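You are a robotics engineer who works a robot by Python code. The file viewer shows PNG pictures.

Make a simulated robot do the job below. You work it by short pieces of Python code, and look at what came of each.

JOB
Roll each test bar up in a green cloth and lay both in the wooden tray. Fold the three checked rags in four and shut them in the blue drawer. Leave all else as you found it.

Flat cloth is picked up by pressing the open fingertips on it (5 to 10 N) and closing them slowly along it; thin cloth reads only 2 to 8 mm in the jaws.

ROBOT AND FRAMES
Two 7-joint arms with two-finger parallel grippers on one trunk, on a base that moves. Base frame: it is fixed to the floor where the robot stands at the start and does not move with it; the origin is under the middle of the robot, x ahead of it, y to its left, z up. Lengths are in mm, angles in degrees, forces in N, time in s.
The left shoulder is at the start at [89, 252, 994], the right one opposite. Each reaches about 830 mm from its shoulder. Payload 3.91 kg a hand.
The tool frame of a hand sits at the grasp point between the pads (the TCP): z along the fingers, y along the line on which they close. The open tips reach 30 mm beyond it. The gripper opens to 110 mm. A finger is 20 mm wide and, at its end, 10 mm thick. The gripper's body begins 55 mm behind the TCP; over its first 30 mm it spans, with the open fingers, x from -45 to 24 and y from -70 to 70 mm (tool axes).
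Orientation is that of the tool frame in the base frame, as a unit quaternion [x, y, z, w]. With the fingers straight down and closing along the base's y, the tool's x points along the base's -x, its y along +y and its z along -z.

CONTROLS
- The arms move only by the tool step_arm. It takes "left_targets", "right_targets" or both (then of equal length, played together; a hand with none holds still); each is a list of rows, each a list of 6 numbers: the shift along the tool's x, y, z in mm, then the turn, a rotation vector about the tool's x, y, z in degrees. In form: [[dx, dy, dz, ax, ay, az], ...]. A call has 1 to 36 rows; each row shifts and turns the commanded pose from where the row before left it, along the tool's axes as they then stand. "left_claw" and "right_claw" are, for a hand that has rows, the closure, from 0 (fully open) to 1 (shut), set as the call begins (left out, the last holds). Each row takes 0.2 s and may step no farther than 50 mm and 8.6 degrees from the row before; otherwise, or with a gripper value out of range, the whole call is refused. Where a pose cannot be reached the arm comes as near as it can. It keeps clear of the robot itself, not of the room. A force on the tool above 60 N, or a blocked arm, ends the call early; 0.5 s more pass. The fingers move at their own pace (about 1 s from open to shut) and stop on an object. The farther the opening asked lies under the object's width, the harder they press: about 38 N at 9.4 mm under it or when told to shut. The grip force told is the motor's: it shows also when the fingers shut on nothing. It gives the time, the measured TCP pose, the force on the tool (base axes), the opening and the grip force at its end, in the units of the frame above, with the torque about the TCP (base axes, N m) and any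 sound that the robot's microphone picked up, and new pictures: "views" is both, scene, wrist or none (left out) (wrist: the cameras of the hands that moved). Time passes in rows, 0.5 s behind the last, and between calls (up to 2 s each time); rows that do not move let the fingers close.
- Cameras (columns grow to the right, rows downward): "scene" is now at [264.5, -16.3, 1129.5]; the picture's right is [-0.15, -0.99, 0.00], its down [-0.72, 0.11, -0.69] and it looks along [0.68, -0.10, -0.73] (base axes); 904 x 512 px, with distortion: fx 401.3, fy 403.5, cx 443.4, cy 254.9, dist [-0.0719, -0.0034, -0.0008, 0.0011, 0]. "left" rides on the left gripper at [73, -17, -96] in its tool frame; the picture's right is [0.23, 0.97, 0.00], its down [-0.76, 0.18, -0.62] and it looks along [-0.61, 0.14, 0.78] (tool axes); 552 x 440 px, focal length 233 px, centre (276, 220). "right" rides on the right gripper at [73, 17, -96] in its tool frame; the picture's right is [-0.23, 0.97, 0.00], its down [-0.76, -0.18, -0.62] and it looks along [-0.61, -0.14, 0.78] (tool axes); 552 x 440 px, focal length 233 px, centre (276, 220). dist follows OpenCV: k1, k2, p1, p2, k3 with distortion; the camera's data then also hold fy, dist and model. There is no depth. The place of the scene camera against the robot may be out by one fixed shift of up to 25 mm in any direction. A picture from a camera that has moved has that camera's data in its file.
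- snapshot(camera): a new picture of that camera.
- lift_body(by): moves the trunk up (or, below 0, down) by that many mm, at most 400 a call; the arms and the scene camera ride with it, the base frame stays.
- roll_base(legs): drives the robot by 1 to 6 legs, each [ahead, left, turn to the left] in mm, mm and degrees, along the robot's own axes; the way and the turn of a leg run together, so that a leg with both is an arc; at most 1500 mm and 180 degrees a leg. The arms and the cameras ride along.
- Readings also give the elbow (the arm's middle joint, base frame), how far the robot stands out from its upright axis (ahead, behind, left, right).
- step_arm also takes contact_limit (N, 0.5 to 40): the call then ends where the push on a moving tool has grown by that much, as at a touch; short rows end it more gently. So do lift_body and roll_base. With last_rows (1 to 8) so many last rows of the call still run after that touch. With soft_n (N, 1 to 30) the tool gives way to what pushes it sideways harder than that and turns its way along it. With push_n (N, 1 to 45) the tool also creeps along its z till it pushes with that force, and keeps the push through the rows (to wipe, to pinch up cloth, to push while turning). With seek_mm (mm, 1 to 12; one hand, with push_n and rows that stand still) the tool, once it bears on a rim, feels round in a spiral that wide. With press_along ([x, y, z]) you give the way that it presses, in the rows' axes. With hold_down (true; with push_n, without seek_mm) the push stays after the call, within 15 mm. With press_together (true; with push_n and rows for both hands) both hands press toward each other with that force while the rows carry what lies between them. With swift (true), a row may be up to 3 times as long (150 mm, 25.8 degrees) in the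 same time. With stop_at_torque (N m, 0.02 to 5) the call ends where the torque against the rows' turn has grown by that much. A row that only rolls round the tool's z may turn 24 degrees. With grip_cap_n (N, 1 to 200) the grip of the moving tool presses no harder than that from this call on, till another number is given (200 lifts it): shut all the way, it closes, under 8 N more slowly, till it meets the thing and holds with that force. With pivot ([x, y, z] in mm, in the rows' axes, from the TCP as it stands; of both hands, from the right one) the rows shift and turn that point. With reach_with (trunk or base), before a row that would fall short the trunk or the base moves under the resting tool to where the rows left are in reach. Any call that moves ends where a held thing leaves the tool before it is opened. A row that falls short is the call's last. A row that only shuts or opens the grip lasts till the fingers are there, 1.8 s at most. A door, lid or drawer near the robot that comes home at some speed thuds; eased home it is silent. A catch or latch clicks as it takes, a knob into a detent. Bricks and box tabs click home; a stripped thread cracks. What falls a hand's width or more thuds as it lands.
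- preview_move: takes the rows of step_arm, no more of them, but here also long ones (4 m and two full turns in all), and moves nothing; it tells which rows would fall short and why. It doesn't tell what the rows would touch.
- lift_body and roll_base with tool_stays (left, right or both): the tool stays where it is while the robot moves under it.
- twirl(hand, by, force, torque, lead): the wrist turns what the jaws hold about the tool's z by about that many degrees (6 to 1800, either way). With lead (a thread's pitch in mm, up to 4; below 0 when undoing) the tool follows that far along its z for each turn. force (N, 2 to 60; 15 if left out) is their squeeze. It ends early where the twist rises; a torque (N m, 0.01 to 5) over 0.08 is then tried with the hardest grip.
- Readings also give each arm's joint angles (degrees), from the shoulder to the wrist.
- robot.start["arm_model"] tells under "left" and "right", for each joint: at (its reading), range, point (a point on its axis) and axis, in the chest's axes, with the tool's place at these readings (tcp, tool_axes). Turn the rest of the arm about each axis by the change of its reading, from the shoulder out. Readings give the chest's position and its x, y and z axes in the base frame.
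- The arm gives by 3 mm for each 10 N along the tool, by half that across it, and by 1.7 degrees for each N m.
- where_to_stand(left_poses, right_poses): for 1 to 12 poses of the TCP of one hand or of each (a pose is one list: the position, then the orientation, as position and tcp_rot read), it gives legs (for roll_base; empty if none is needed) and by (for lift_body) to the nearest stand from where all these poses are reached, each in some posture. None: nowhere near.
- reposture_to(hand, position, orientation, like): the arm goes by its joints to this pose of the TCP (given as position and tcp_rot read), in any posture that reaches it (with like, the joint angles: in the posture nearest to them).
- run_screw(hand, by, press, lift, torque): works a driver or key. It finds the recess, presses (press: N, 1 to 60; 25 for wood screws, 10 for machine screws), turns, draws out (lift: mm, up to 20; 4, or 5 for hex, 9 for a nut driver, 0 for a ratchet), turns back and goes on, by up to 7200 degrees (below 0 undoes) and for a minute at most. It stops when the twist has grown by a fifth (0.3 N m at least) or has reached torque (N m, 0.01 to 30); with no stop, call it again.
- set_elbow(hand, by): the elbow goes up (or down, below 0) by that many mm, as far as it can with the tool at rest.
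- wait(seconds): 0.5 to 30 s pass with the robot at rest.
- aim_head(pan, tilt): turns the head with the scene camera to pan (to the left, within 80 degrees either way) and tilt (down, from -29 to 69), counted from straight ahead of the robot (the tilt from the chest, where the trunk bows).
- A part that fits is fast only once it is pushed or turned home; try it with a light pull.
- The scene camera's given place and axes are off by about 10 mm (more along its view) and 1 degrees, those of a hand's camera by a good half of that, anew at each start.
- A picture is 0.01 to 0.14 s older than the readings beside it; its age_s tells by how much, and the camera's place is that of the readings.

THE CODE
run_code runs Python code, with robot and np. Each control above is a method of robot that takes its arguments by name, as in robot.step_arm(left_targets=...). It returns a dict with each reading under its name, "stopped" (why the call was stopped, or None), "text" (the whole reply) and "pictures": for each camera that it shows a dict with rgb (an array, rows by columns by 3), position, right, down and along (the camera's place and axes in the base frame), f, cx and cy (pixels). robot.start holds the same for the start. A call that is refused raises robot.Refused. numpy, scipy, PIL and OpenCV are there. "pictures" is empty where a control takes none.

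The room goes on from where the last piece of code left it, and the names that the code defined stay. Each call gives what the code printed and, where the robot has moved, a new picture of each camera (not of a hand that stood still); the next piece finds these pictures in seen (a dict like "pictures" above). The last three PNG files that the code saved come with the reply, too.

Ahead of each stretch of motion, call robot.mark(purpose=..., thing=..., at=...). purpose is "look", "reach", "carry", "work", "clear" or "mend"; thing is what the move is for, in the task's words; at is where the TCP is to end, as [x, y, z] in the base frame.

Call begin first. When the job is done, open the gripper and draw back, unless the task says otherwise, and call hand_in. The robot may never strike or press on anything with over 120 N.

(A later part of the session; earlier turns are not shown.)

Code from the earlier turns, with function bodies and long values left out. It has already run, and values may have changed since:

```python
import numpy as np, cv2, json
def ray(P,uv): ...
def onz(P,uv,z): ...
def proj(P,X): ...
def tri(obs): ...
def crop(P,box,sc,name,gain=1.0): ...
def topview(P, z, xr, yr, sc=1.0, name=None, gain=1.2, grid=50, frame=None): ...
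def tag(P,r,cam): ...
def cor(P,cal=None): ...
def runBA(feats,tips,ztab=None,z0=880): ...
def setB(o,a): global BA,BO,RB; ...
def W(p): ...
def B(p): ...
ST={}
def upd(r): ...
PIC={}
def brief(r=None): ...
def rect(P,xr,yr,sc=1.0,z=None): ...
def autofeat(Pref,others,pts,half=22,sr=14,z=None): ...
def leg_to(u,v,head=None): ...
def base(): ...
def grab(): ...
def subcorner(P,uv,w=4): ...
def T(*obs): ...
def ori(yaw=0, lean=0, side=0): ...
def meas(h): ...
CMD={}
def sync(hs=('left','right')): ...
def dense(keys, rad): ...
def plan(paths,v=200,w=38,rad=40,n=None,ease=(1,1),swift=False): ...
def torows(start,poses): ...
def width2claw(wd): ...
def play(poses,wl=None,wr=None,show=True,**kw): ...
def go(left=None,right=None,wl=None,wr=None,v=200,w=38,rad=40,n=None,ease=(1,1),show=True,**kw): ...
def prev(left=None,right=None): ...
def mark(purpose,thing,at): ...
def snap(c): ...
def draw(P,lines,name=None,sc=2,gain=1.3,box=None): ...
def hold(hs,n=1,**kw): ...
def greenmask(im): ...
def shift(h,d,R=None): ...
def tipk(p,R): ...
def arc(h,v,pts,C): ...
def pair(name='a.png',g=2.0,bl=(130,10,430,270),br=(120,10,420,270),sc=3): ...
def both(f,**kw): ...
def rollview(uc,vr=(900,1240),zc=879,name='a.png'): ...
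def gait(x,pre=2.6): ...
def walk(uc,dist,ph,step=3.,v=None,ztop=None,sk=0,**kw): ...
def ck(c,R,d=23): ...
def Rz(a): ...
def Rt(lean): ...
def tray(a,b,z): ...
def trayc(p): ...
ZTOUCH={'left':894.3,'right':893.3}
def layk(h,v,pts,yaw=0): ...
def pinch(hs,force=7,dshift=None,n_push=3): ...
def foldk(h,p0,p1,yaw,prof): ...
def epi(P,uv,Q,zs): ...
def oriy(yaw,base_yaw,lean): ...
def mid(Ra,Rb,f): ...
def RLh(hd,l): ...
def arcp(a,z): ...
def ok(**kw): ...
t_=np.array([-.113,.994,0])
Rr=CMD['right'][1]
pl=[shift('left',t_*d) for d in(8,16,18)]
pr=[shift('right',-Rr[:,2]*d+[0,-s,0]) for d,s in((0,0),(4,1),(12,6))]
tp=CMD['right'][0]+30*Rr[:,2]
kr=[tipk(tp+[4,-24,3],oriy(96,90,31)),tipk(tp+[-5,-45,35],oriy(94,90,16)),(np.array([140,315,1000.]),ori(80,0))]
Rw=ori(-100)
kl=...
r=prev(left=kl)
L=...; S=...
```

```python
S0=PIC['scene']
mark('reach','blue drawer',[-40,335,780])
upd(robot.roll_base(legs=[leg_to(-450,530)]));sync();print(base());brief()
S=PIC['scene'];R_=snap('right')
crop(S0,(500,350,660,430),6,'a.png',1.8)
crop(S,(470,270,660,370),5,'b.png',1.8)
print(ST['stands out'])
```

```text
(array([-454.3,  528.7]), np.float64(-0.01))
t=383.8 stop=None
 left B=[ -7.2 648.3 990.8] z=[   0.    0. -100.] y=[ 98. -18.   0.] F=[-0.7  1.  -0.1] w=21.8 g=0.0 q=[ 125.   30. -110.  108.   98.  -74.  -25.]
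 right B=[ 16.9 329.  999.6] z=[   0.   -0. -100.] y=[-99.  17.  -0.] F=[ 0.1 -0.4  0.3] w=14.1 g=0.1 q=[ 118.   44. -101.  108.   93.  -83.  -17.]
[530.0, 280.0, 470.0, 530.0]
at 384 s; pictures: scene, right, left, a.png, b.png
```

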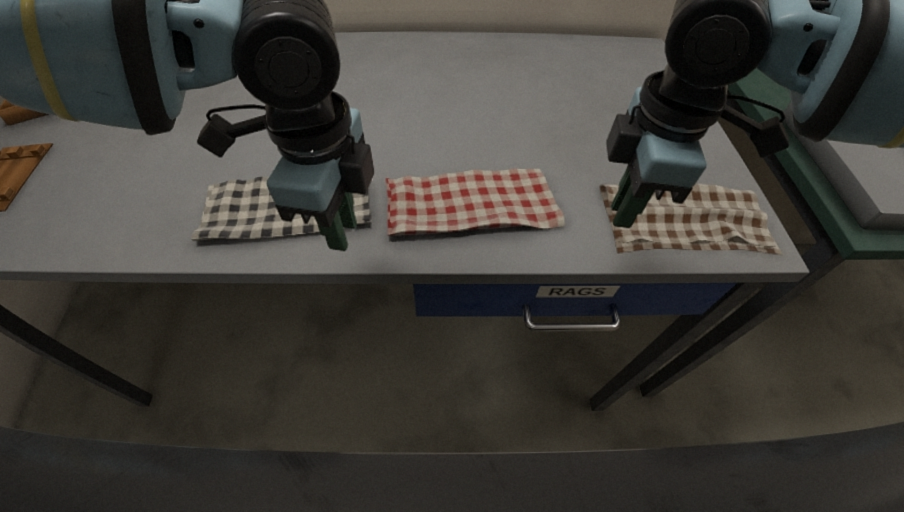

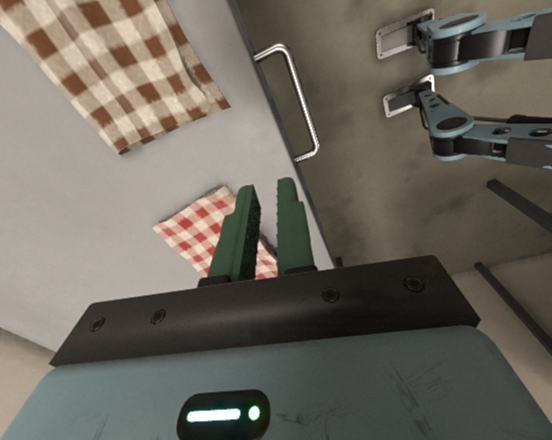

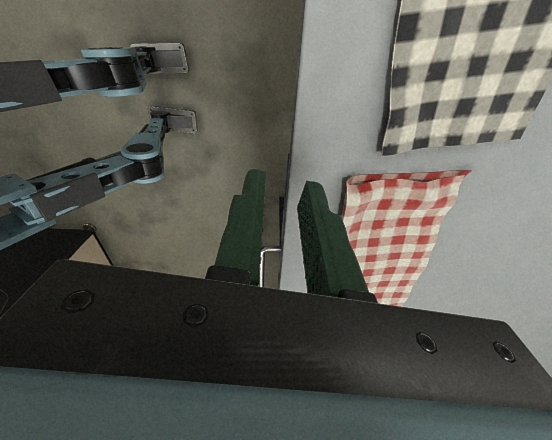

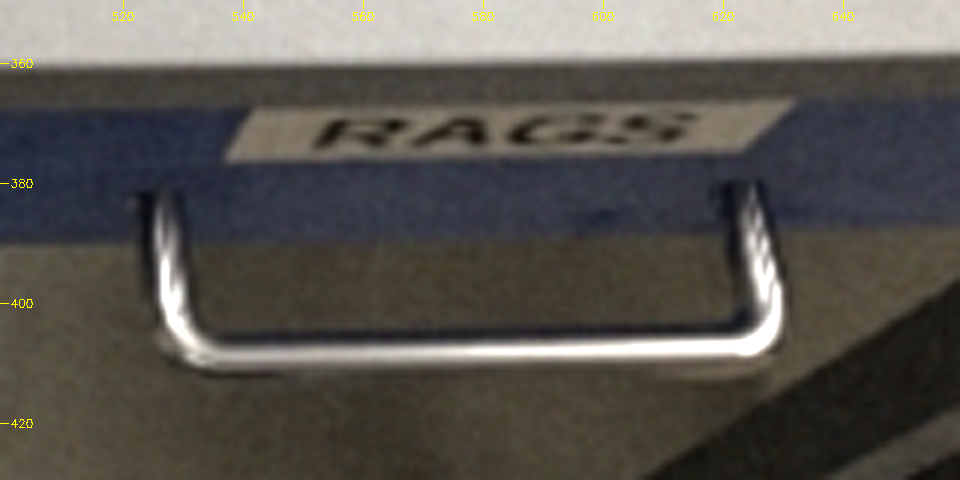

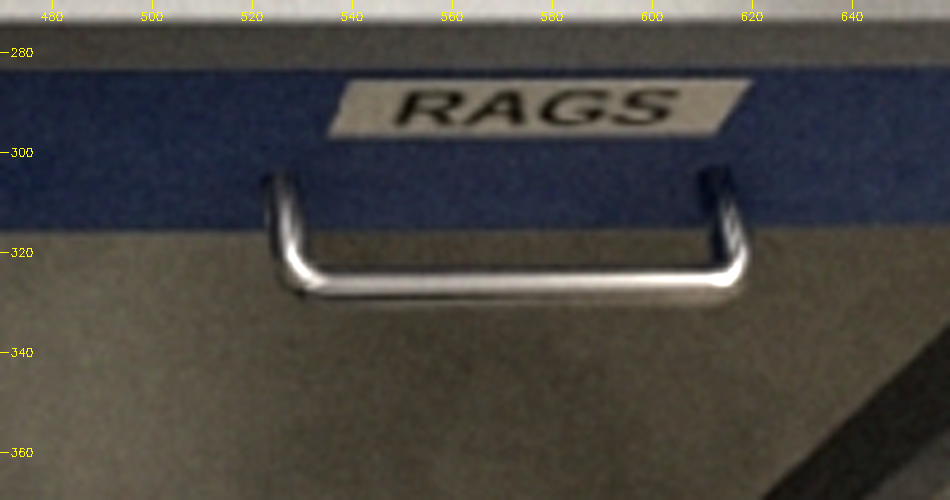

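```python
crop(R_,(245,30,335,175),7,'a.png',1.3)
print('right bend',T((R_,(285,48)),(S,(615,326))))
print('left bend',T((R_,(316,152)),(S,(531,326))))
print('left bend s0',T((S0,(532,408)),(S,(531,326))),T((S0,(624,407)),(S,(615,326))))
print('mid',T((R_,(302,100)),(S,(573,326.5))))
print('root',B(onz(cor(S),(525,304),768)),B(onz(cor(S),(612,304),768)))
for ln0,ln1 in[(-60,-60),(-60,-45),(-50,-35)]:
    k=[tipk([-70,330,800],ori(90,ln0)),tipk([-22,330,762],ori(90,ln0)),tipk([-130,330,762],ori(90,(ln0+ln1)/2)),tipk([-242,330,762],ori(90,ln1))]
    print(ln0,ln1,ok(right=k))
```

```text
right bend (array([-21.1, 270.5, 757.2]), [array([ 0.2, -0.4]), array([-0.2, -0.2])])
left bend (array([-19.6, 403.8, 759.6]), [array([ 0.7, -1.1]), array([-0.7, -1. ])])
left bend s0 (array([-20.8, 402.3, 758.4]), [array([-0.2, -0. ]), array([0.2, 0. ])]) (array([-22. , 271.9, 758.4]), [array([ 0.8, -0. ]), array([-0.7,  0. ])])
mid (array([-20. , 333.4, 750.5]), [array([-0.7,  1.4]), array([0.9, 0.9])])
root [ 12.  409.7 768. ] [ 11.3 271.  768. ]
-60 -60 (False, "right hand would fall short: row 4 (row 4: the arm would meet the robot's body; short by 31.0 mm and 0.0 degrees; the last pose is in reach with the t")
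-60 -45 (False, "right hand would fall short: row 4 (row 4: the arm would meet the robot's body; short by 14.0 mm and 1.0 degrees; no clear posture reaches the last po")
-50 -35 (True, 'every row is in reach')
at 384 s; pictures: scene, a.png
```

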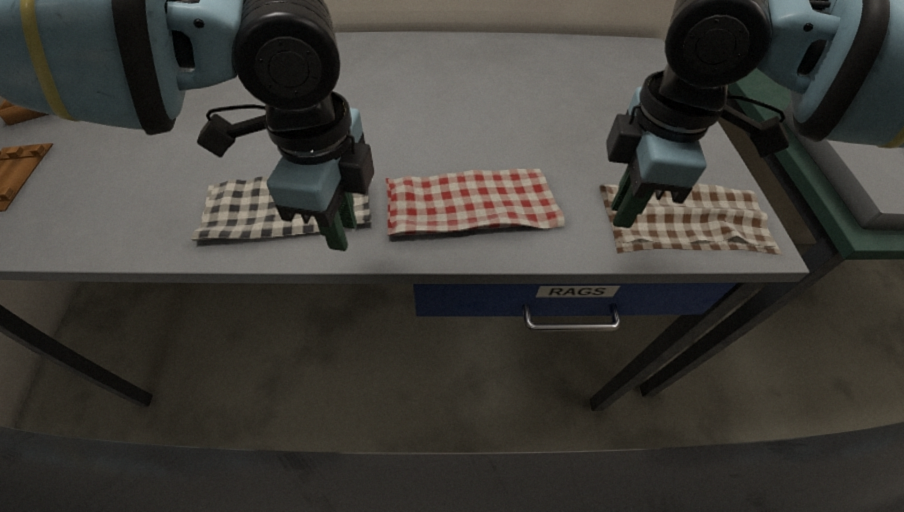

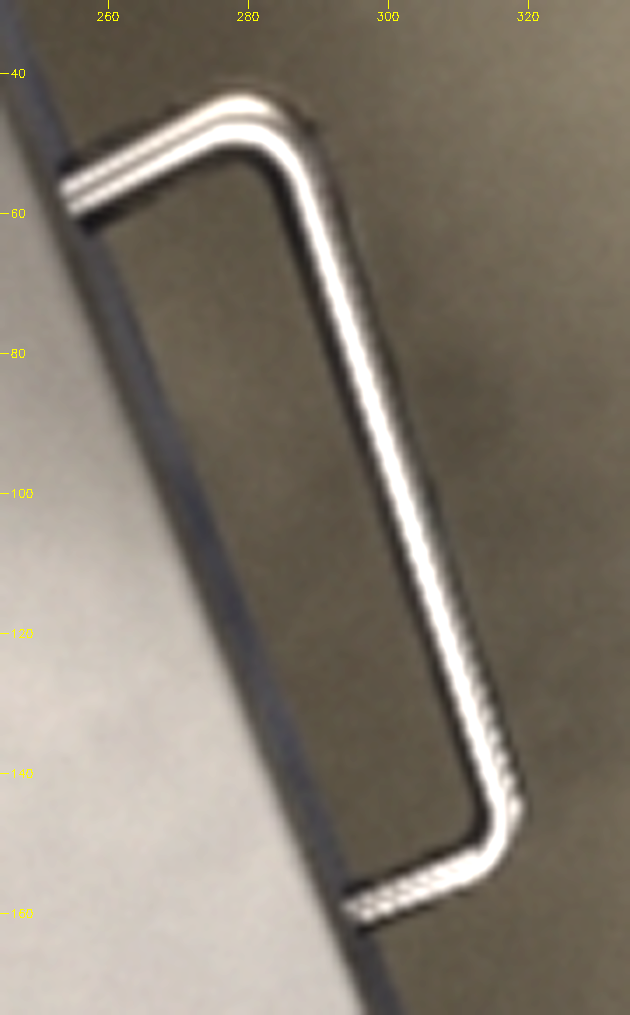

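```python
bar=np.array([-22,322,756.])
for ln in(-44,-41,-38):
    RH=ori(90,ln);zt=RH[:,2]
    k=[(np.array([-50,325,930.]),ori(86,-20)),tipk(bar-25*zt,RH),tipk(bar+14*zt,RH),tipk(bar+14*zt+[-110,0,0],RH),tipk(bar+14*zt+[-218,0,0],RH)]
    o=ok(right=k);print(ln,o)
    if o[0]: break
if o[0]:
    mark('reach','blue drawer',k[2][0])
    go(right=k[:2],wr=30,v=200,rad=50)
    R2=snap('right');S=snap('scene')
    draw(R2,[[[-22,272,756],[-22,402,756]],[[-22,322,756]]],'d.png',sc=3,gain=1.5,box=(150,0,420,300))
```

```text
-44 (True, 'every row is in reach')
t=385.9 stop=None
 left B=[ -6.9 648.1 990.5] z=[  -0.    0. -100.] y=[ 98. -18.  -0.] F=[-0.3  0.7 -0.2] w=21.8 g=0.1 q=[ 125.   30. -110.  108.   98.  -74.  -25.]
 right B=[-60.3 321.6 795.4] z=[ 69.  -0. -72.] y=[-72.   0. -69.] F=[ 1.3 -0.9  0. ] w=30.0 g=0.0 q=[  87.   47. -122.  126.   -2.  -76.   22.]
  err right [-0.1 -0.4 -0.2] 0.3 rows 8
  TEXT ["right joints allow a turn about the tool's z of: [260.0, -210.0]"]
at 386 s; pictures: scene, right, d.png
```

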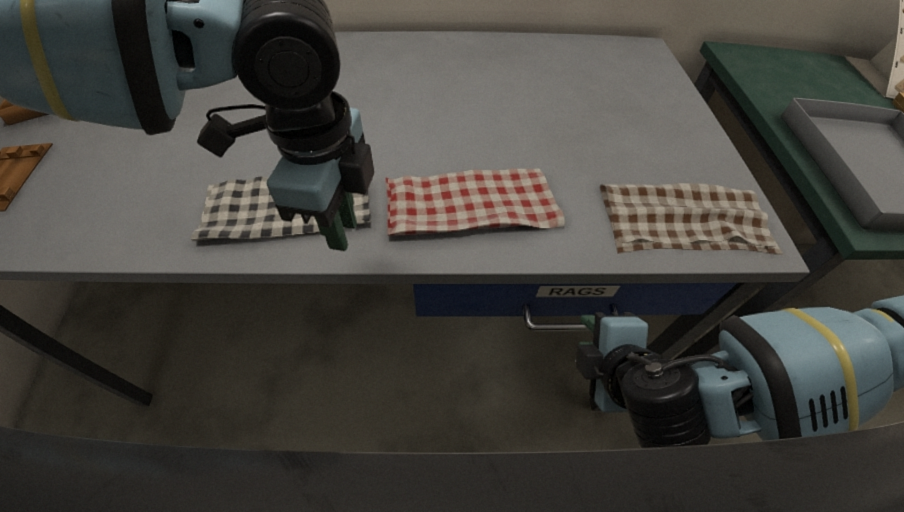

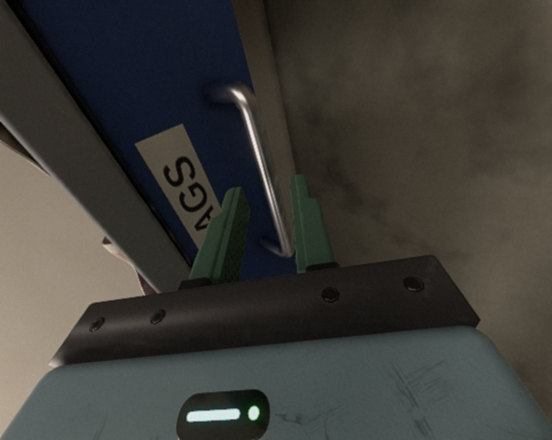

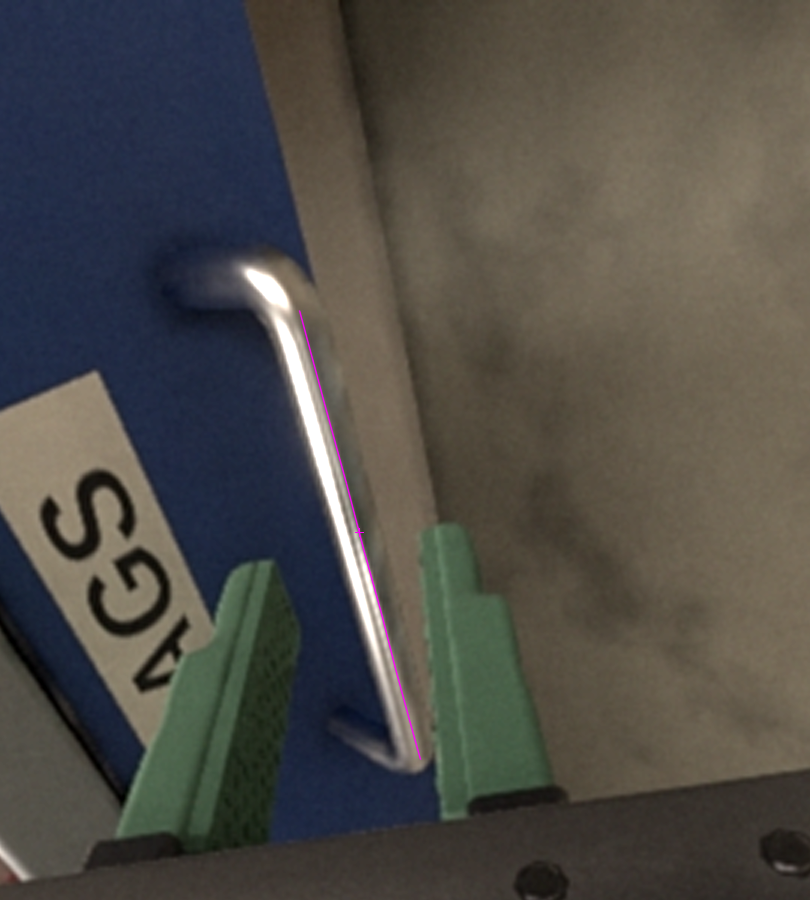

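```python
mark('reach','blue drawer',k[2][0])
r=go(right=[tipk(bar+15*zt+[0.5,0,0.5],RH)],v=80)
if not r['stopped'] and np.linalg.norm(ST['right_wrist_force'])<6:
    mark('work','blue drawer',CMD['right'][0]+[-218,0,0])
    hold(['right'],1,wr=0,grip_cap_n=30)
    r=go(right=[shift('right',[-218,0,0])],v=110,soft_n=8)
    S=snap('scene');R2=snap('right')
```

```text
t=387.3 stop=None
 left B=[ -6.8 648.2 990.3] z=[  -0.    0. -100.] y=[ 98. -18.  -0.] F=[-0.3  0.7 -0.1] w=21.8 g=0.2 q=[ 125.   30. -110.  108.   98.  -74.  -25.]
 right B=[-31.8 321.6 767.2] z=[ 69.  -1. -72.] y=[-72.  -0. -69.] F=[ 1.4 -0.8  0.1] w=30.0 g=0.0 q=[  85.   44. -121.  118.   -1.  -70.   22.]
  err right [ 0.1 -0.4 -0.1] 0.4 rows 5
  TEXT ["right joints allow a turn about the tool's z of: [260.0, -210.0]"]
t=388.2 stop=None
 left B=[ -6.8 648.2 990.3] z=[  -0.    0. -100.] y=[ 98. -18.  -0.] F=[-0.3  0.7 -0.1] w=21.8 g=0.0 q=[ 125.   30. -110.  108.   98.  -74.  -25.]
 right B=[-31.6 321.7 767.3] z=[ 69.  -0. -72.] y=[-72.  -0. -69.] F=[ 1.4 -0.9  0.1] w=11.8 g=31.0 q=[  85.   44. -121.  118.   -1.  -70.   22.]
  err right [ 0.3 -0.3  0. ] 0.4 rows 1
  TEXT ["right joints allow a turn about the tool's z of: [260.0, -210.0]"]
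t=391.0 stop=None
 left B=[ -6.7 648.2 990.2] z=[  -0.    0. -100.] y=[ 98. -18.  -0.] F=[-0.5  0.6  0. ] w=21.8 g=0.1 q=[ 125.   30. -110.  108.   98.  -74.  -25.]
 right B=[-249.2  321.3  766. ] z=[ 70.  -1. -72.] y=[-72.  -0. -70.] F=[ 3.7  0.9 -4.6] w=11.8 g=30.6 q=[  60.   47. -129.  136.  -31.  -98.   26.]
  err right [0. 0. 0.] 0.0 rows 12
  TEXT ["right joints allow a turn about the tool's z of: [230.0, -210.0]"]
at 391 s; pictures: scene, right
```

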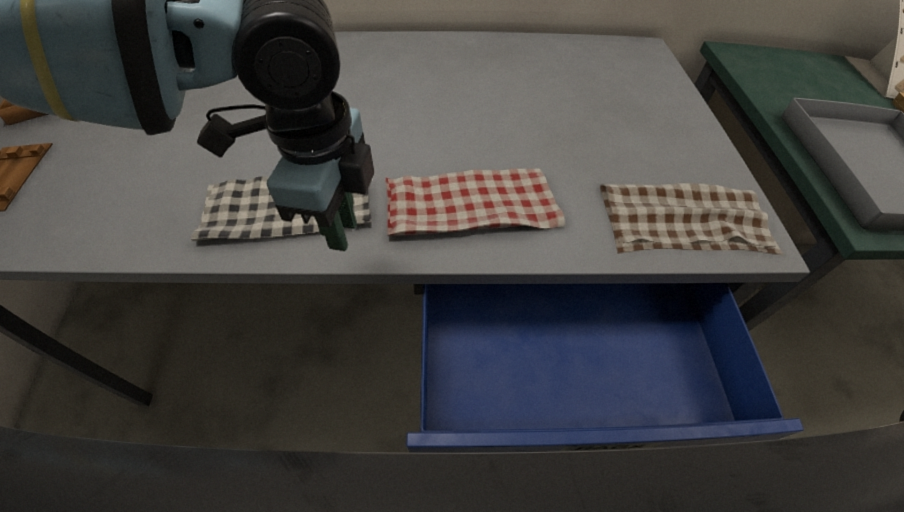

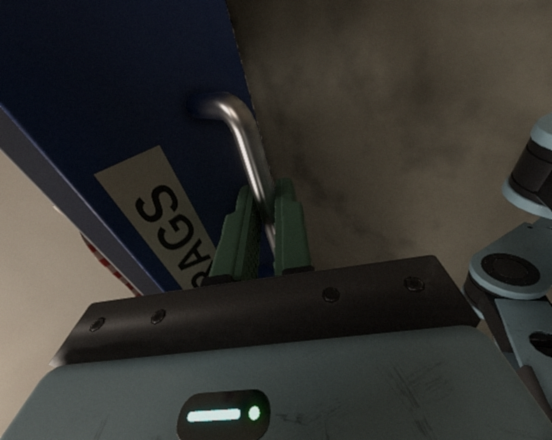

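```python
crop(S,(390,270,830,460),3,'a.png',2.0)
for z in(815,825,835): print(z,[B(onz(cor(S),uv,z)) for uv in[(408,434),(801,420),(408,447),(803,431),(425,290),(421,428),(728,287),(782,417)]])
for z in(705,715,725,735): print(z,[B(onz(cor(S),uv,z)) for uv in[(700,320),(733,418),(429,330),(425,428)]])
print('front bottom edge at u=18:',[B(onz(cor(S0),(450,390),z)) for z in(700,720)],[B(onz(cor(PIC['scene']),(450,316),z)) for z in(700,720)])
```

```text
815 [array([-186.7,  580.4,  815. ]), array([-186.9,   77.6,  815. ]), array([-201.1,  579.9,  815. ]), array([-200.7,   81. ,  815. ]), array([  9.5, 564. , 815. ]), array([-179.8,  565.2,  815. ]), array([ 12.9, 103.4, 815. ]), array([-181.1,  103.9,  815. ])]
825 [array([-188.6,  579.7,  825. ]), array([-188.8,   86.8,  825. ]), array([-202.8,  579.2,  825. ]), array([-202.4,   90.2,  825. ]), array([  3.7, 563.6, 825. ]), array([-181.9,  564.8,  825. ]), array([  7. , 112.2, 825. ]), array([-183.1,  112.7,  825. ])]
835 [array([-190.5,  579. ,  835. ]), array([-190.8,   96.1,  835. ]), array([-204.4,  578.5,  835. ]), array([-204. ,   99.4,  835. ]), array([ -2.1, 563.2, 835. ]), array([-183.9,  564.4,  835. ]), array([  1.1, 121. , 835. ]), array([-185.2,  121.5,  835. ])]
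705 [array([ 11.8,  88.2, 705. ]), array([-154.8,   92.6,  705. ]), array([ -2.6, 560. , 705. ]), array([-157.1,  563.7,  705. ])]
715 [array([  7. ,  95.6, 715. ]), array([-156.9,  100. ,  715. ]), array([ -7.2, 559.7, 715. ]), array([-159.2,  563.4,  715. ])]
725 [array([  2.2, 103.1, 725. ]), array([-159. ,  107.3,  725. ]), array([-11.7, 559.5, 725. ]), array([-161.2,  563.1,  725. ])]
735 [array([ -2.7, 110.5, 735. ]), array([-161.1,  114.7,  735. ]), array([-16.3, 559.2, 735. ]), array([-163.3,  562.8,  735. ])]
front bottom edge at u=18: [array([ 21.8, 512.2, 700. ]), array([ 15.8, 512.8, 720. ])] [array([ 25.6, 524.6, 700. ]), array([ 15.6, 525.3, 720. ])]
at 391 s; pictures: a.png
```

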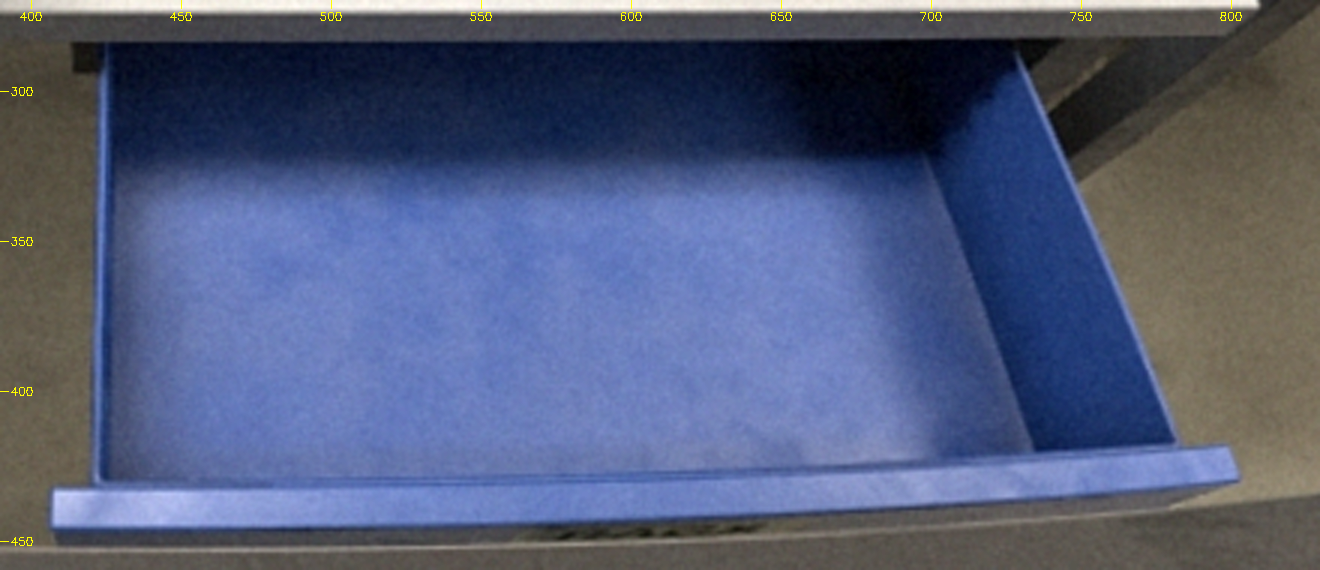

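```python
sync(['right']);p=CMD['right'][0];RH=CMD['right'][1];zt=RH[:,2]
k=[(p-26*zt,RH),(p-26*zt+[5,-5,70],ori(88,-34)),(np.array([-170,295,950.]),ori(60,-12)),(np.array([20,270,985.]),ori(15,0)),(np.array([108,262,945.]),ori(0))]
o=ok(right=k);print(o)
if o[0]:
    mark('clear','blue drawer',k[1][0])
    hold(['right'],1,wr=30,grip_cap_n=200,show=False)
    mark('reach','brown checked rag',[108,262,895])
    go(right=k,v=220,w=42,rad=25,wr=48)
    S=snap('scene');R_=snap('right')
    crop(R_,(120,60,420,290),3.6,'b.png',1.5)
    _=topview(cor(R_),866,(20,200),(180,330),5,'t.png',grid=10,frame=W,gain=1.5)
```

```text
(False, 'right hand would fall short: row 2, 3, 4, 5 (row 2: joint 4 at its end (1 is at the shoulder); short by 56.0 mm and 8.0 degrees; another posture of th')
at 391 s; pictures: scene
```

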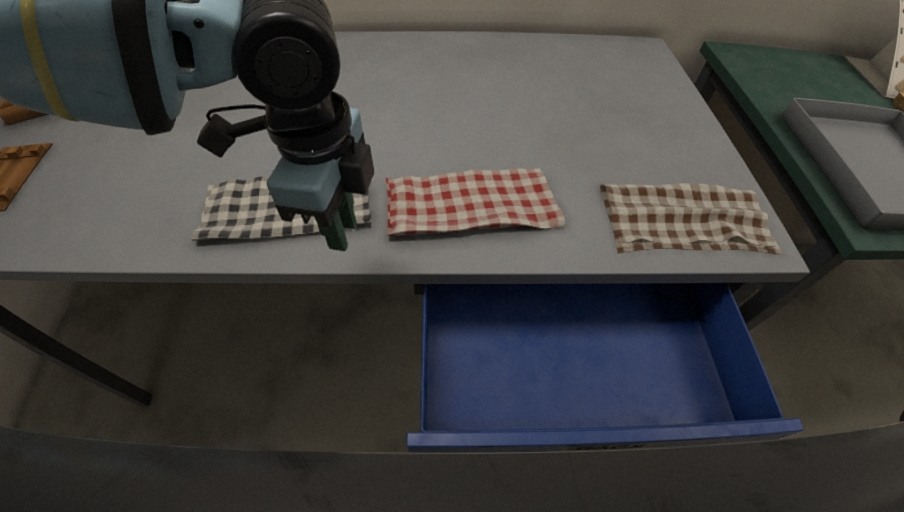

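```python
def handpts(h,w):
    s=1 if h=='right' else -1
    P=[[x,y*(w/2+t),z] for x in(-10,10) for y in(-1,1) for z,t in((30,0),(30,10),(10,13),(-20,16),(-55,18))]
    P+=[[x,y,z] for x in(-45,-10,24) for y in(-70,-35,0,35,70) for z in(-55,-85,-110)]
    P+=[[73+a,17*s+b,-96+c] for a in(-18,18) for b in(-20,20) for c in(-20,15)]
    P+=[[55*np.cos(a),55*np.sin(a),z] for a in np.arange(0,6.28,.78) for z in(-130,-190)]
    return np.array(P,float)
BOX={'front':([-202,90,712],[-182,580,833]),'bench':([5,0,833],[690,1525,862.5]),'wl':([-183,558,715],[10,565,825]),'wr':([-183,103,715],[10,110,825]),'bar':([-246,265,750],[-200,408,762])}
def clear(h,keys,w,skip=()):
    ps=plan({h:keys},100,20,25)[h];out={}
    for p,R in ps:
        X=p+handpts(h,w)@R.T
        for n,(lo,hi) in BOX.items():
            if n in skip: continue
            d=np.linalg.norm(np.maximum(np.maximum(np.array(lo)-X,X-np.array(hi)),0),axis=1).min()
            out[n]=min(out.get(n,1e9),round(d))
    return out
for sd,v2 in[(-30,285),(-40,290),(-30,260),(-40,260)]:
    k=[(p-24*zt,RH),(np.array([-268,v2,822.]),ori(90,-30,sd)),(np.array([-225,v2-15,900.]),ori(80,-10,sd-5)),(np.array([-90,265,970.]),ori(45,0,-20)),(np.array([40,262,985.]),ori(10,0)),(np.array([108,262,945.]),ori(0))]
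    print(sd,v2,ok(right=k),clear('right',k,48,skip=('bar',)))
```

```text
-30 285 (False, 'right hand would fall short: row 2, 3, 4, 5, 6 (row 2: joint 4 at its end (1 is at the shoulder); short by 37.0 mm and 23.0 degrees; another posture o') {'front': 7, 'bench': 52, 'wl': 203, 'wr': 104}
-40 290 (True, 'every row is in reach') {'front': 7, 'bench': 52, 'wl': 203, 'wr': 91}
-30 260 (False, 'right hand would fall short: row 2, 3, 4, 5, 6 (row 2: joint 4 at its end (1 is at the shoulder); short by 49.0 mm and 23.0 degrees; another posture o') {'front': 7, 'bench': 52, 'wl': 203, 'wr': 95}
-40 260 (False, 'right hand would fall short: row 5, 6 (row 5: joint 2, 7 at its end (1 is at the shoulder); short by 87.0 mm and 27.0 degrees; another posture of the ') {'front': 7, 'bench': 52, 'wl': 203, 'wr': 79}
at 391 s; pictures: scene
```

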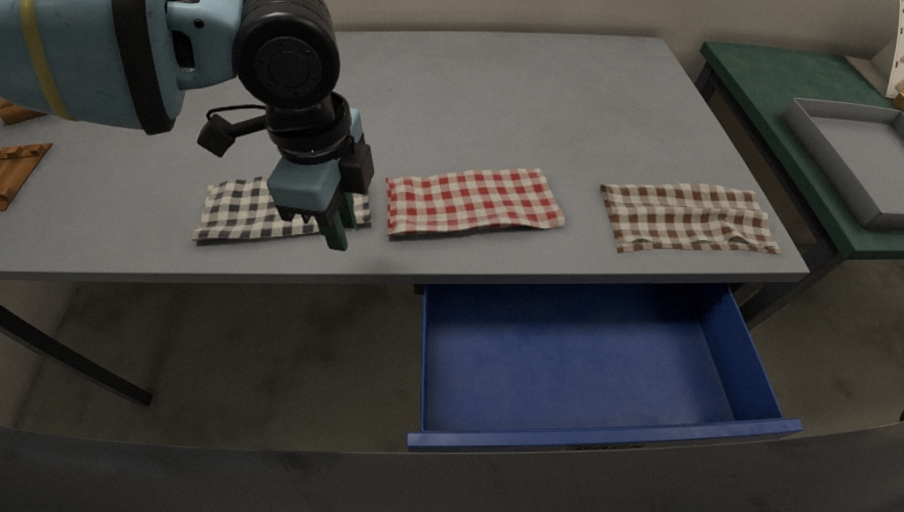

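```python
sd,v2=-40,290
k=[(p-24*zt,RH),(np.array([-268,v2,822.]),ori(90,-30,sd)),(np.array([-225,v2-15,900.]),ori(80,-10,sd-5)),(np.array([-90,265,970.]),ori(45,0,-20)),(np.array([40,262,985.]),ori(10,0)),(np.array([108,262,945.]),ori(0))]
ps=plan({'right':k},220,42,15)['right'];print(len(ps))
o=ok(right=ps[:36]);print(o)
if o[0]:
    mark('clear','blue drawer',k[2][0])
    hold(['right'],1,wr=30,grip_cap_n=200,show=False)
    mark('reach','brown checked rag',[108,262,895])
    play({'right':ps})
    S=snap('scene');R_=snap('right')
    crop(R_,(120,60,420,290),3.6,'b.png',1.5)
    _=topview(cor(R_),866,(20,200),(180,330),5,'t.png',grid=10,frame=W,gain=1.5)
```

```text
23
(True, 'every row is in reach')
  TEXT ["right joints allow a turn about the tool's z of: [240.0, -210.0]"]
t=397.9 stop=None
 left B=[ -7.  648.  990.5] z=[  -0.    0. -100.] y=[ 98. -18.  -0.] F=[-0.6  0.4  0.1] w=21.8 g=0.1 q=[ 125.   30. -110.  108.   98.  -74.  -25.]
 right B=[108.1 261.8 945. ] z=[  -0.   -0. -100.] y=[ -0. 100.  -0.] F=[-0.1 -0.1  0.2] w=30.0 g=0.0 q=[ 88.  39. -65.  83.  72. -98.  39.]
  err right [ 0.1 -0.2  0. ] 0.1 rows 23
  TEXT ["right joints allow a turn about the tool's z of: [140.0, -210.0]"]
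at 398 s; pictures: scene, right, b.png, t.png
```

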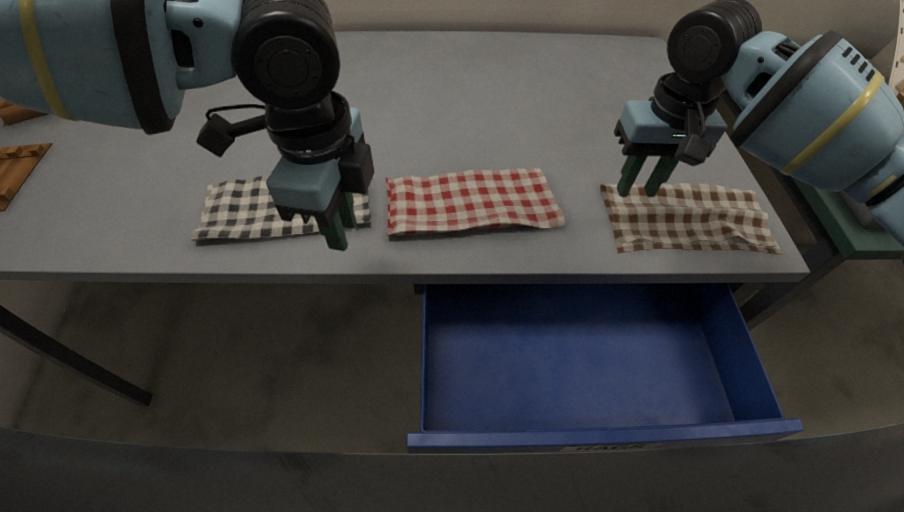

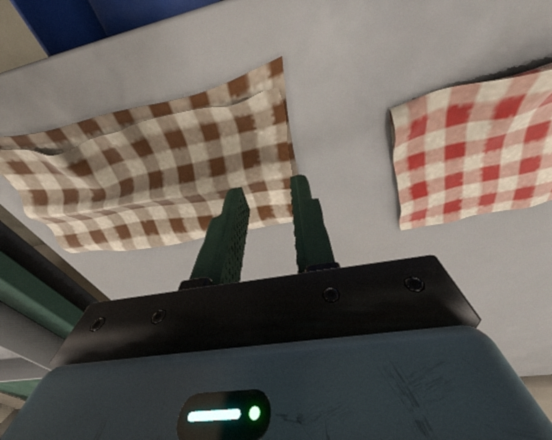

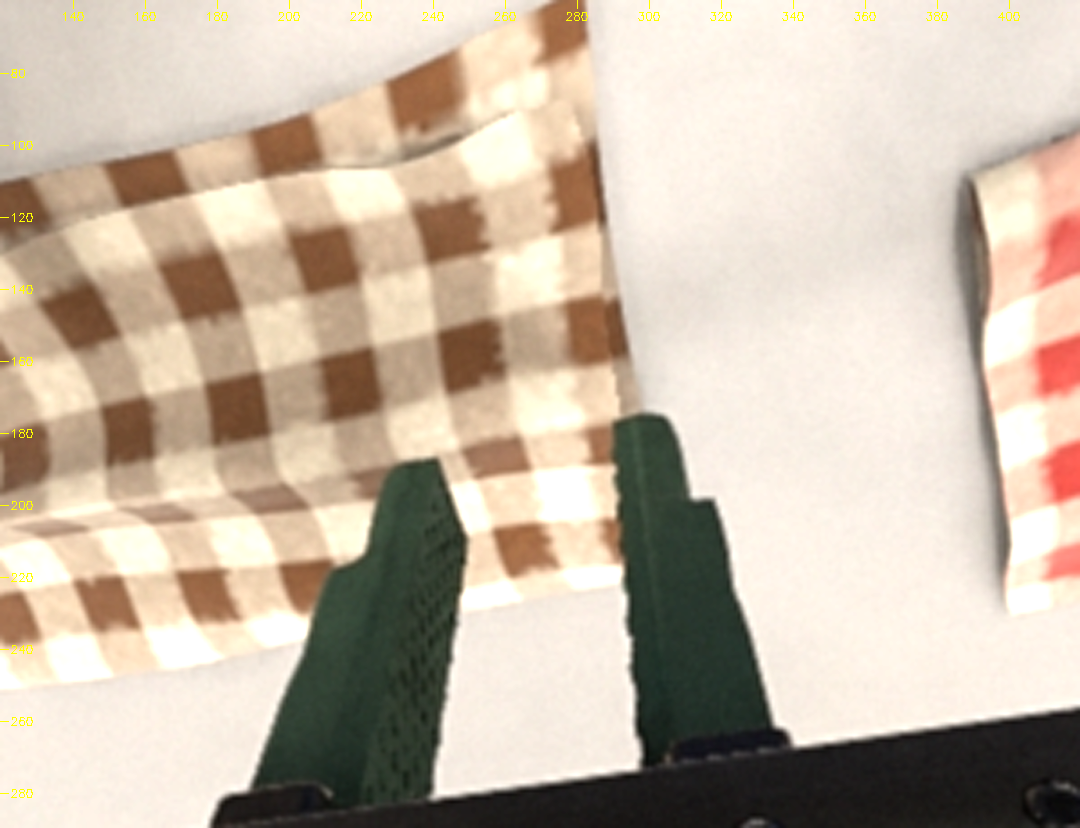

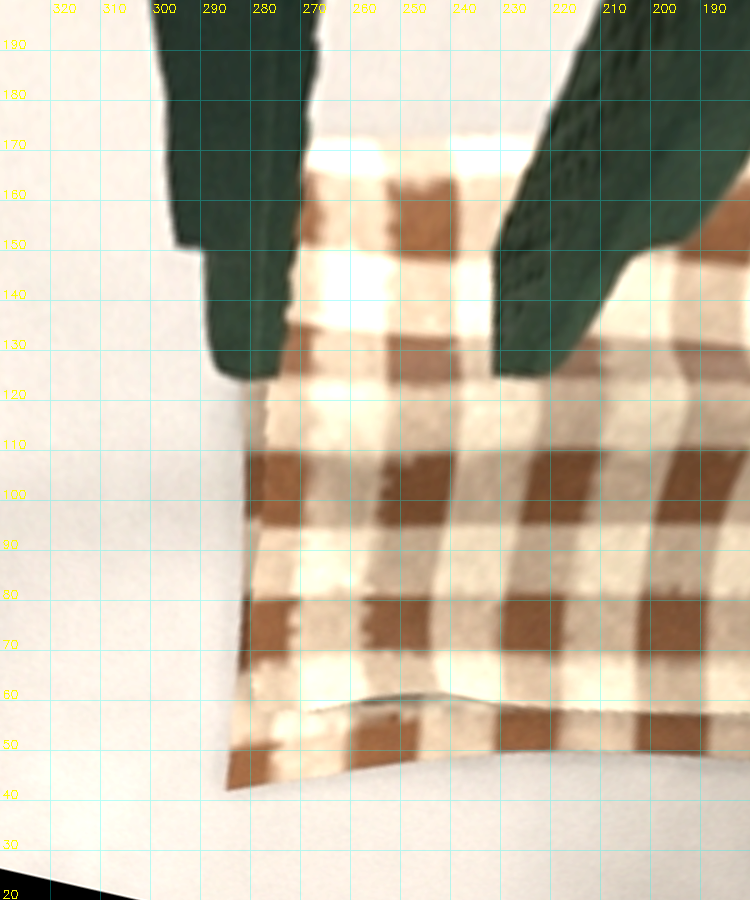

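```python
mark('reach','brown checked rag',[112,248,895])
go(right=[(np.array([112,248,912.]),ori(0)),(np.array([112,248,ZTOUCH['right']+2]),ori(0))],wr=48,v=90,rad=8,show=False)
mark('work','brown checked rag',[112,229,895])
pinch(['right'],9,{'right':[0,-19,0]},n_push=3)
R_=snap('right');crop(R_,(120,40,420,290),3.6,'b.png',1.4)
```

```text
TEXT ["right joints allow a turn about the tool's z of: [140.0, -210.0]"]
  TEXT ["right joints allow a turn about the tool's z of: [140.0, -210.0]"]
t=401.5 stop=None
 left B=[ -7.3 648.1 990.5] z=[   0.    0. -100.] y=[ 98. -18.   0.] F=[-0.7  0.5  0.1] w=21.8 g=0.0 q=[ 125.   30. -110.  108.   98.  -74.  -25.]
 right B=[112.5 229.3 894.3] z=[   0.    1. -100.] y=[ -0. 100.   1.] F=[-1.4 -0.8  9.5] w=3.0 g=11.4 q=[ 83.  40. -65.  78.  69. -92.  33.]
  err right [0. 0. 0.] 0.0 rows 4
  TEXT ["right joints allow a turn about the tool's z of: [160.0, -200.0]"]
closing took 1.2
at 402 s; pictures: scene, right, b.png
```

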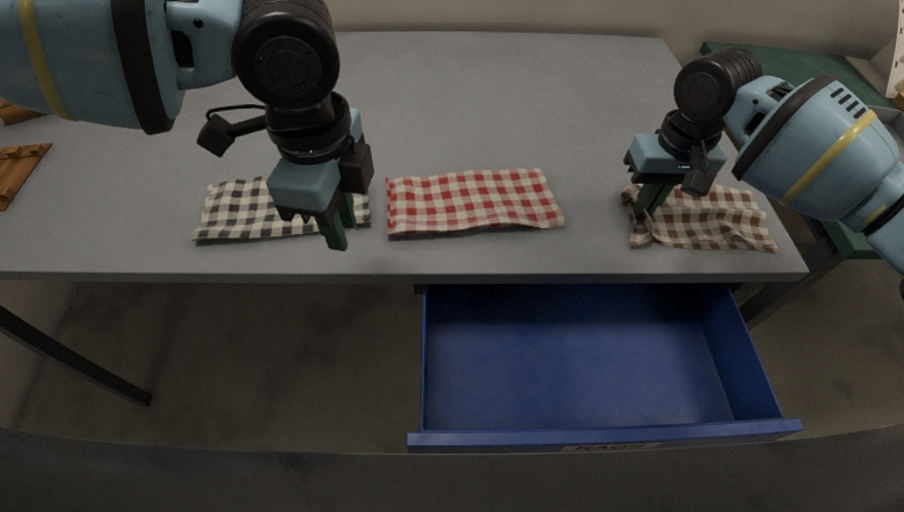

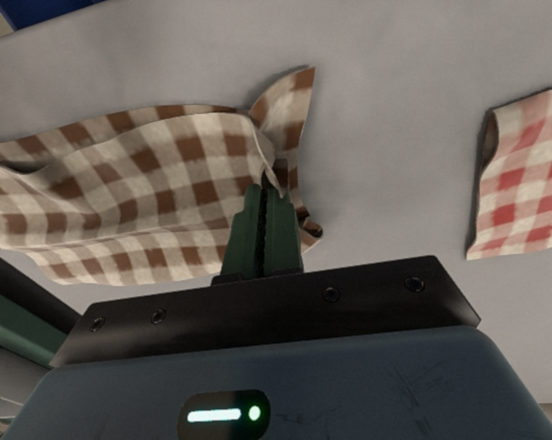

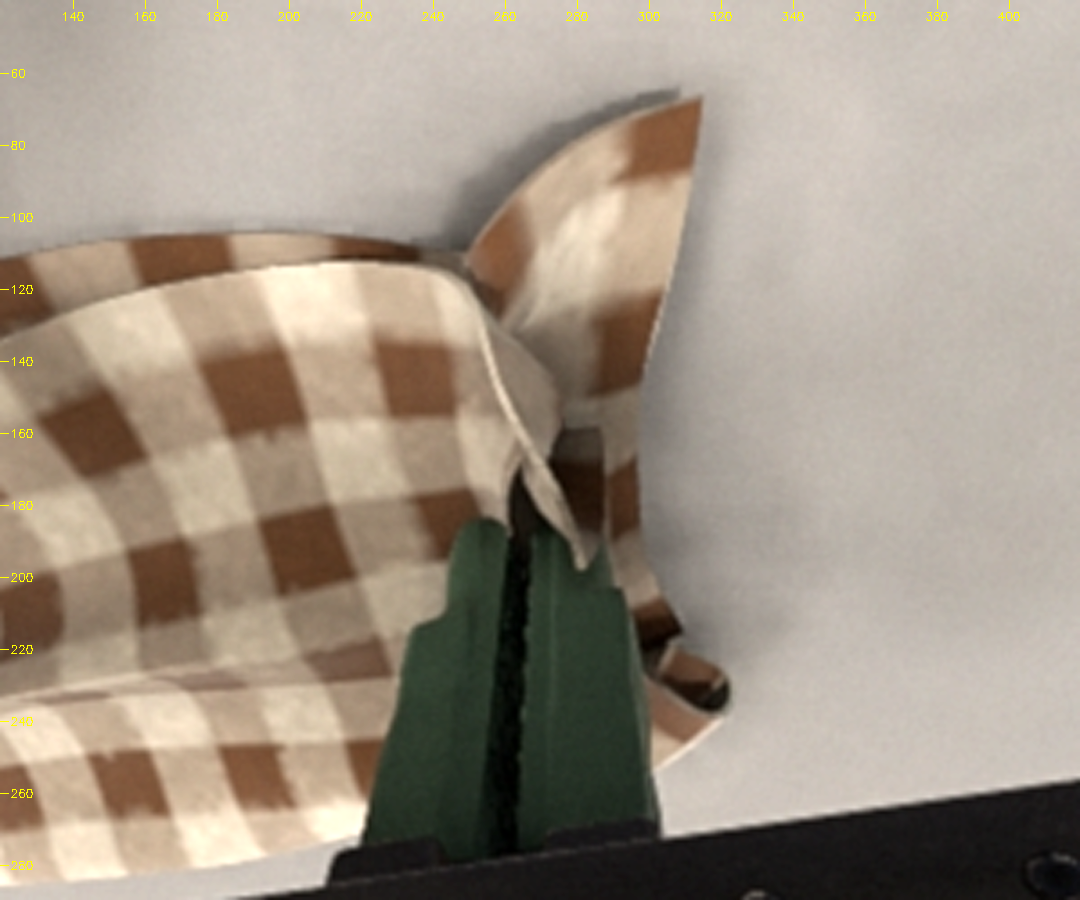

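```python
mark('carry','brown checked rag',[-88,275,1050])
go(right=[(np.array([112,222,915.]),ori(0)),(np.array([112,205,965.]),ori(0))],v=110,rad=20)
R_=snap('right');crop(R_,(100,40,420,290),3.4,'b.png',1.4)
S=snap('scene');crop(S,(590,130,800,270),5,'a.png',1.7)
```

```text
t=403.2 stop=None
 left B=[ -6.8 648.  990.3] z=[  -0.    0. -100.] y=[ 98. -18.  -0.] F=[-0.6  0.5 -0.1] w=21.8 g=0.1 q=[ 125.   30. -110.  108.   98.  -74.  -25.]
 right B=[111.5 205.  962.2] z=[  -0.   -0. -100.] y=[  0. 100.  -0.] F=[-0.  -0.2  0.2] w=2.6 g=9.3 q=[  88.   44.  -62.   81.   72. -100.   32.]
  err right [-0.5  0.  -2.8] 0.3 rows 6
  TEXT ["right joints allow a turn about the tool's z of: [150.0, -200.0]"]
at 403 s; pictures: scene, right, b.png, a.png
```

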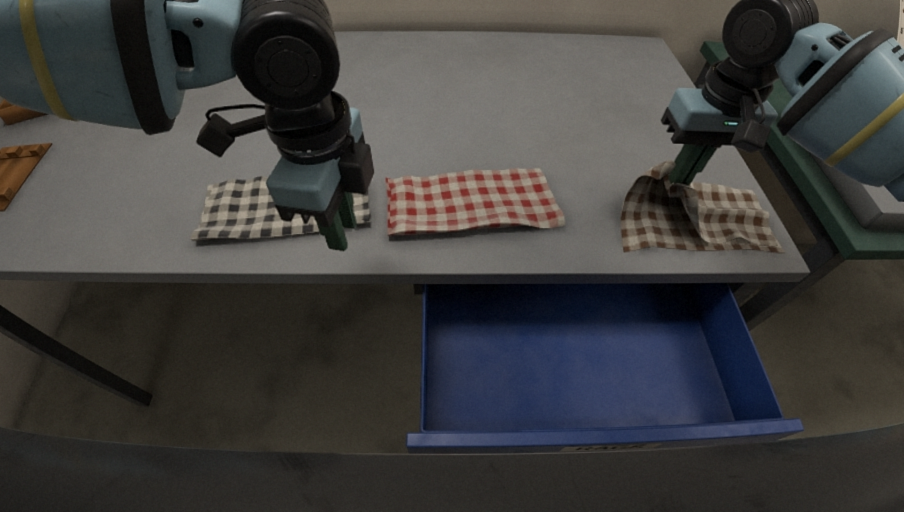

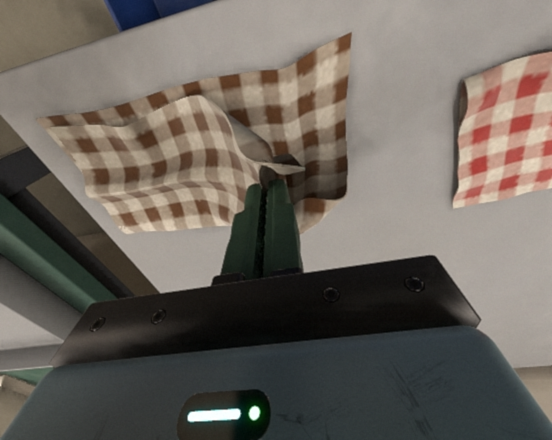

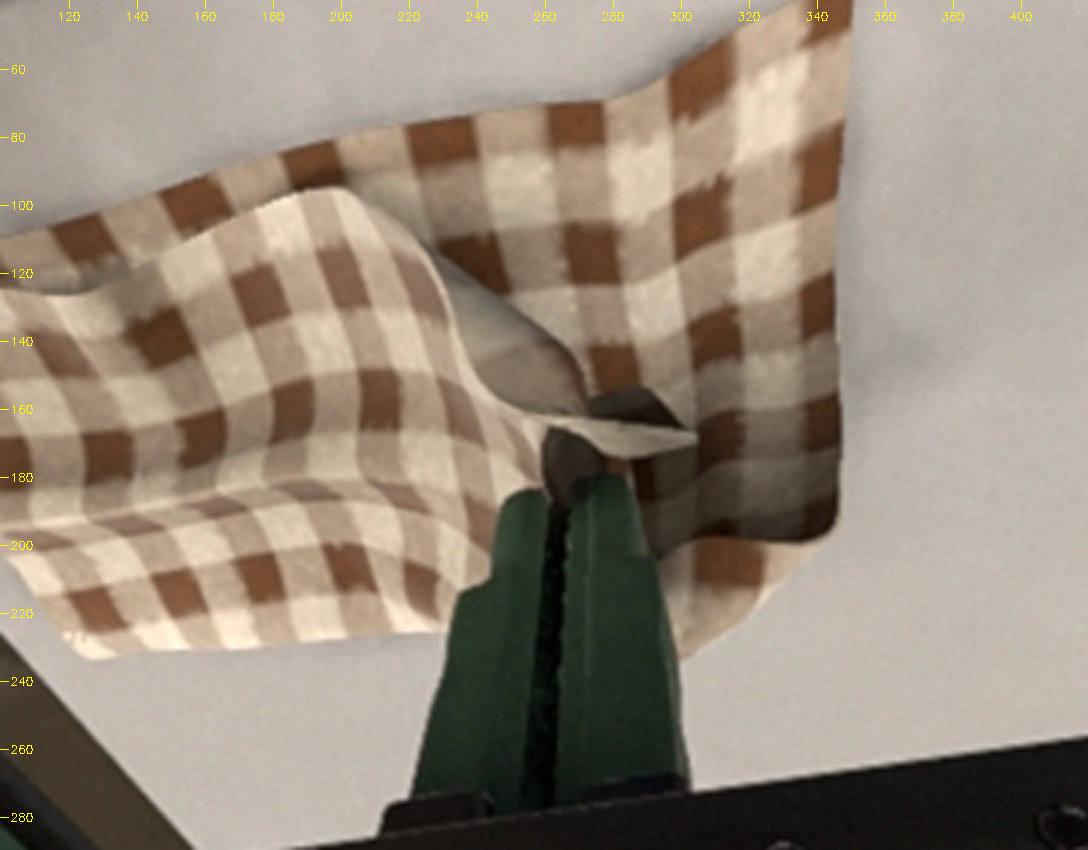

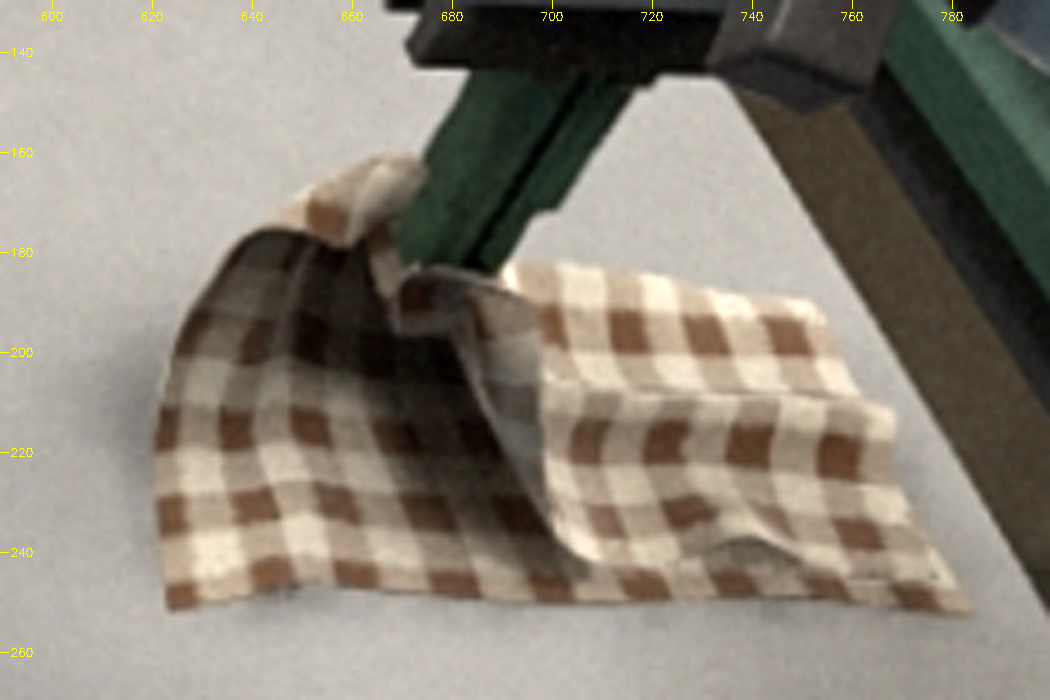

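```python
crop(S0,(700,50,904,340),3.5,'a.png',1.8)
crop(S,(690,30,904,280),4,'b.png',1.8)
print(T((S0,(718,69)),(S,(702,42))))
print(T((S0,(874,318)),(S,(846,251))))
print(T((S0,(822,140)),(S,(794,98))))
print(B(onz(cor(S),(808,272),862.5)),B(onz(cor(S),(662,38),862.5)))
```

```text
(array([ 674.7, -100.3,  864.2]), [array([ 0., -0.]), array([-0.,  0.])])
(array([  70.2, -134.1,  828.4]), [array([ 1.6, -0.4]), array([-1.5,  0.5])])
(array([ 370.1, -139.4,  916. ]), [array([ 0.1, -0. ]), array([-0.,  0.])])
[  8.5   3.8 862.5] [685.   -0.1 862.5]
at 403 s; pictures: a.png, b.png
```

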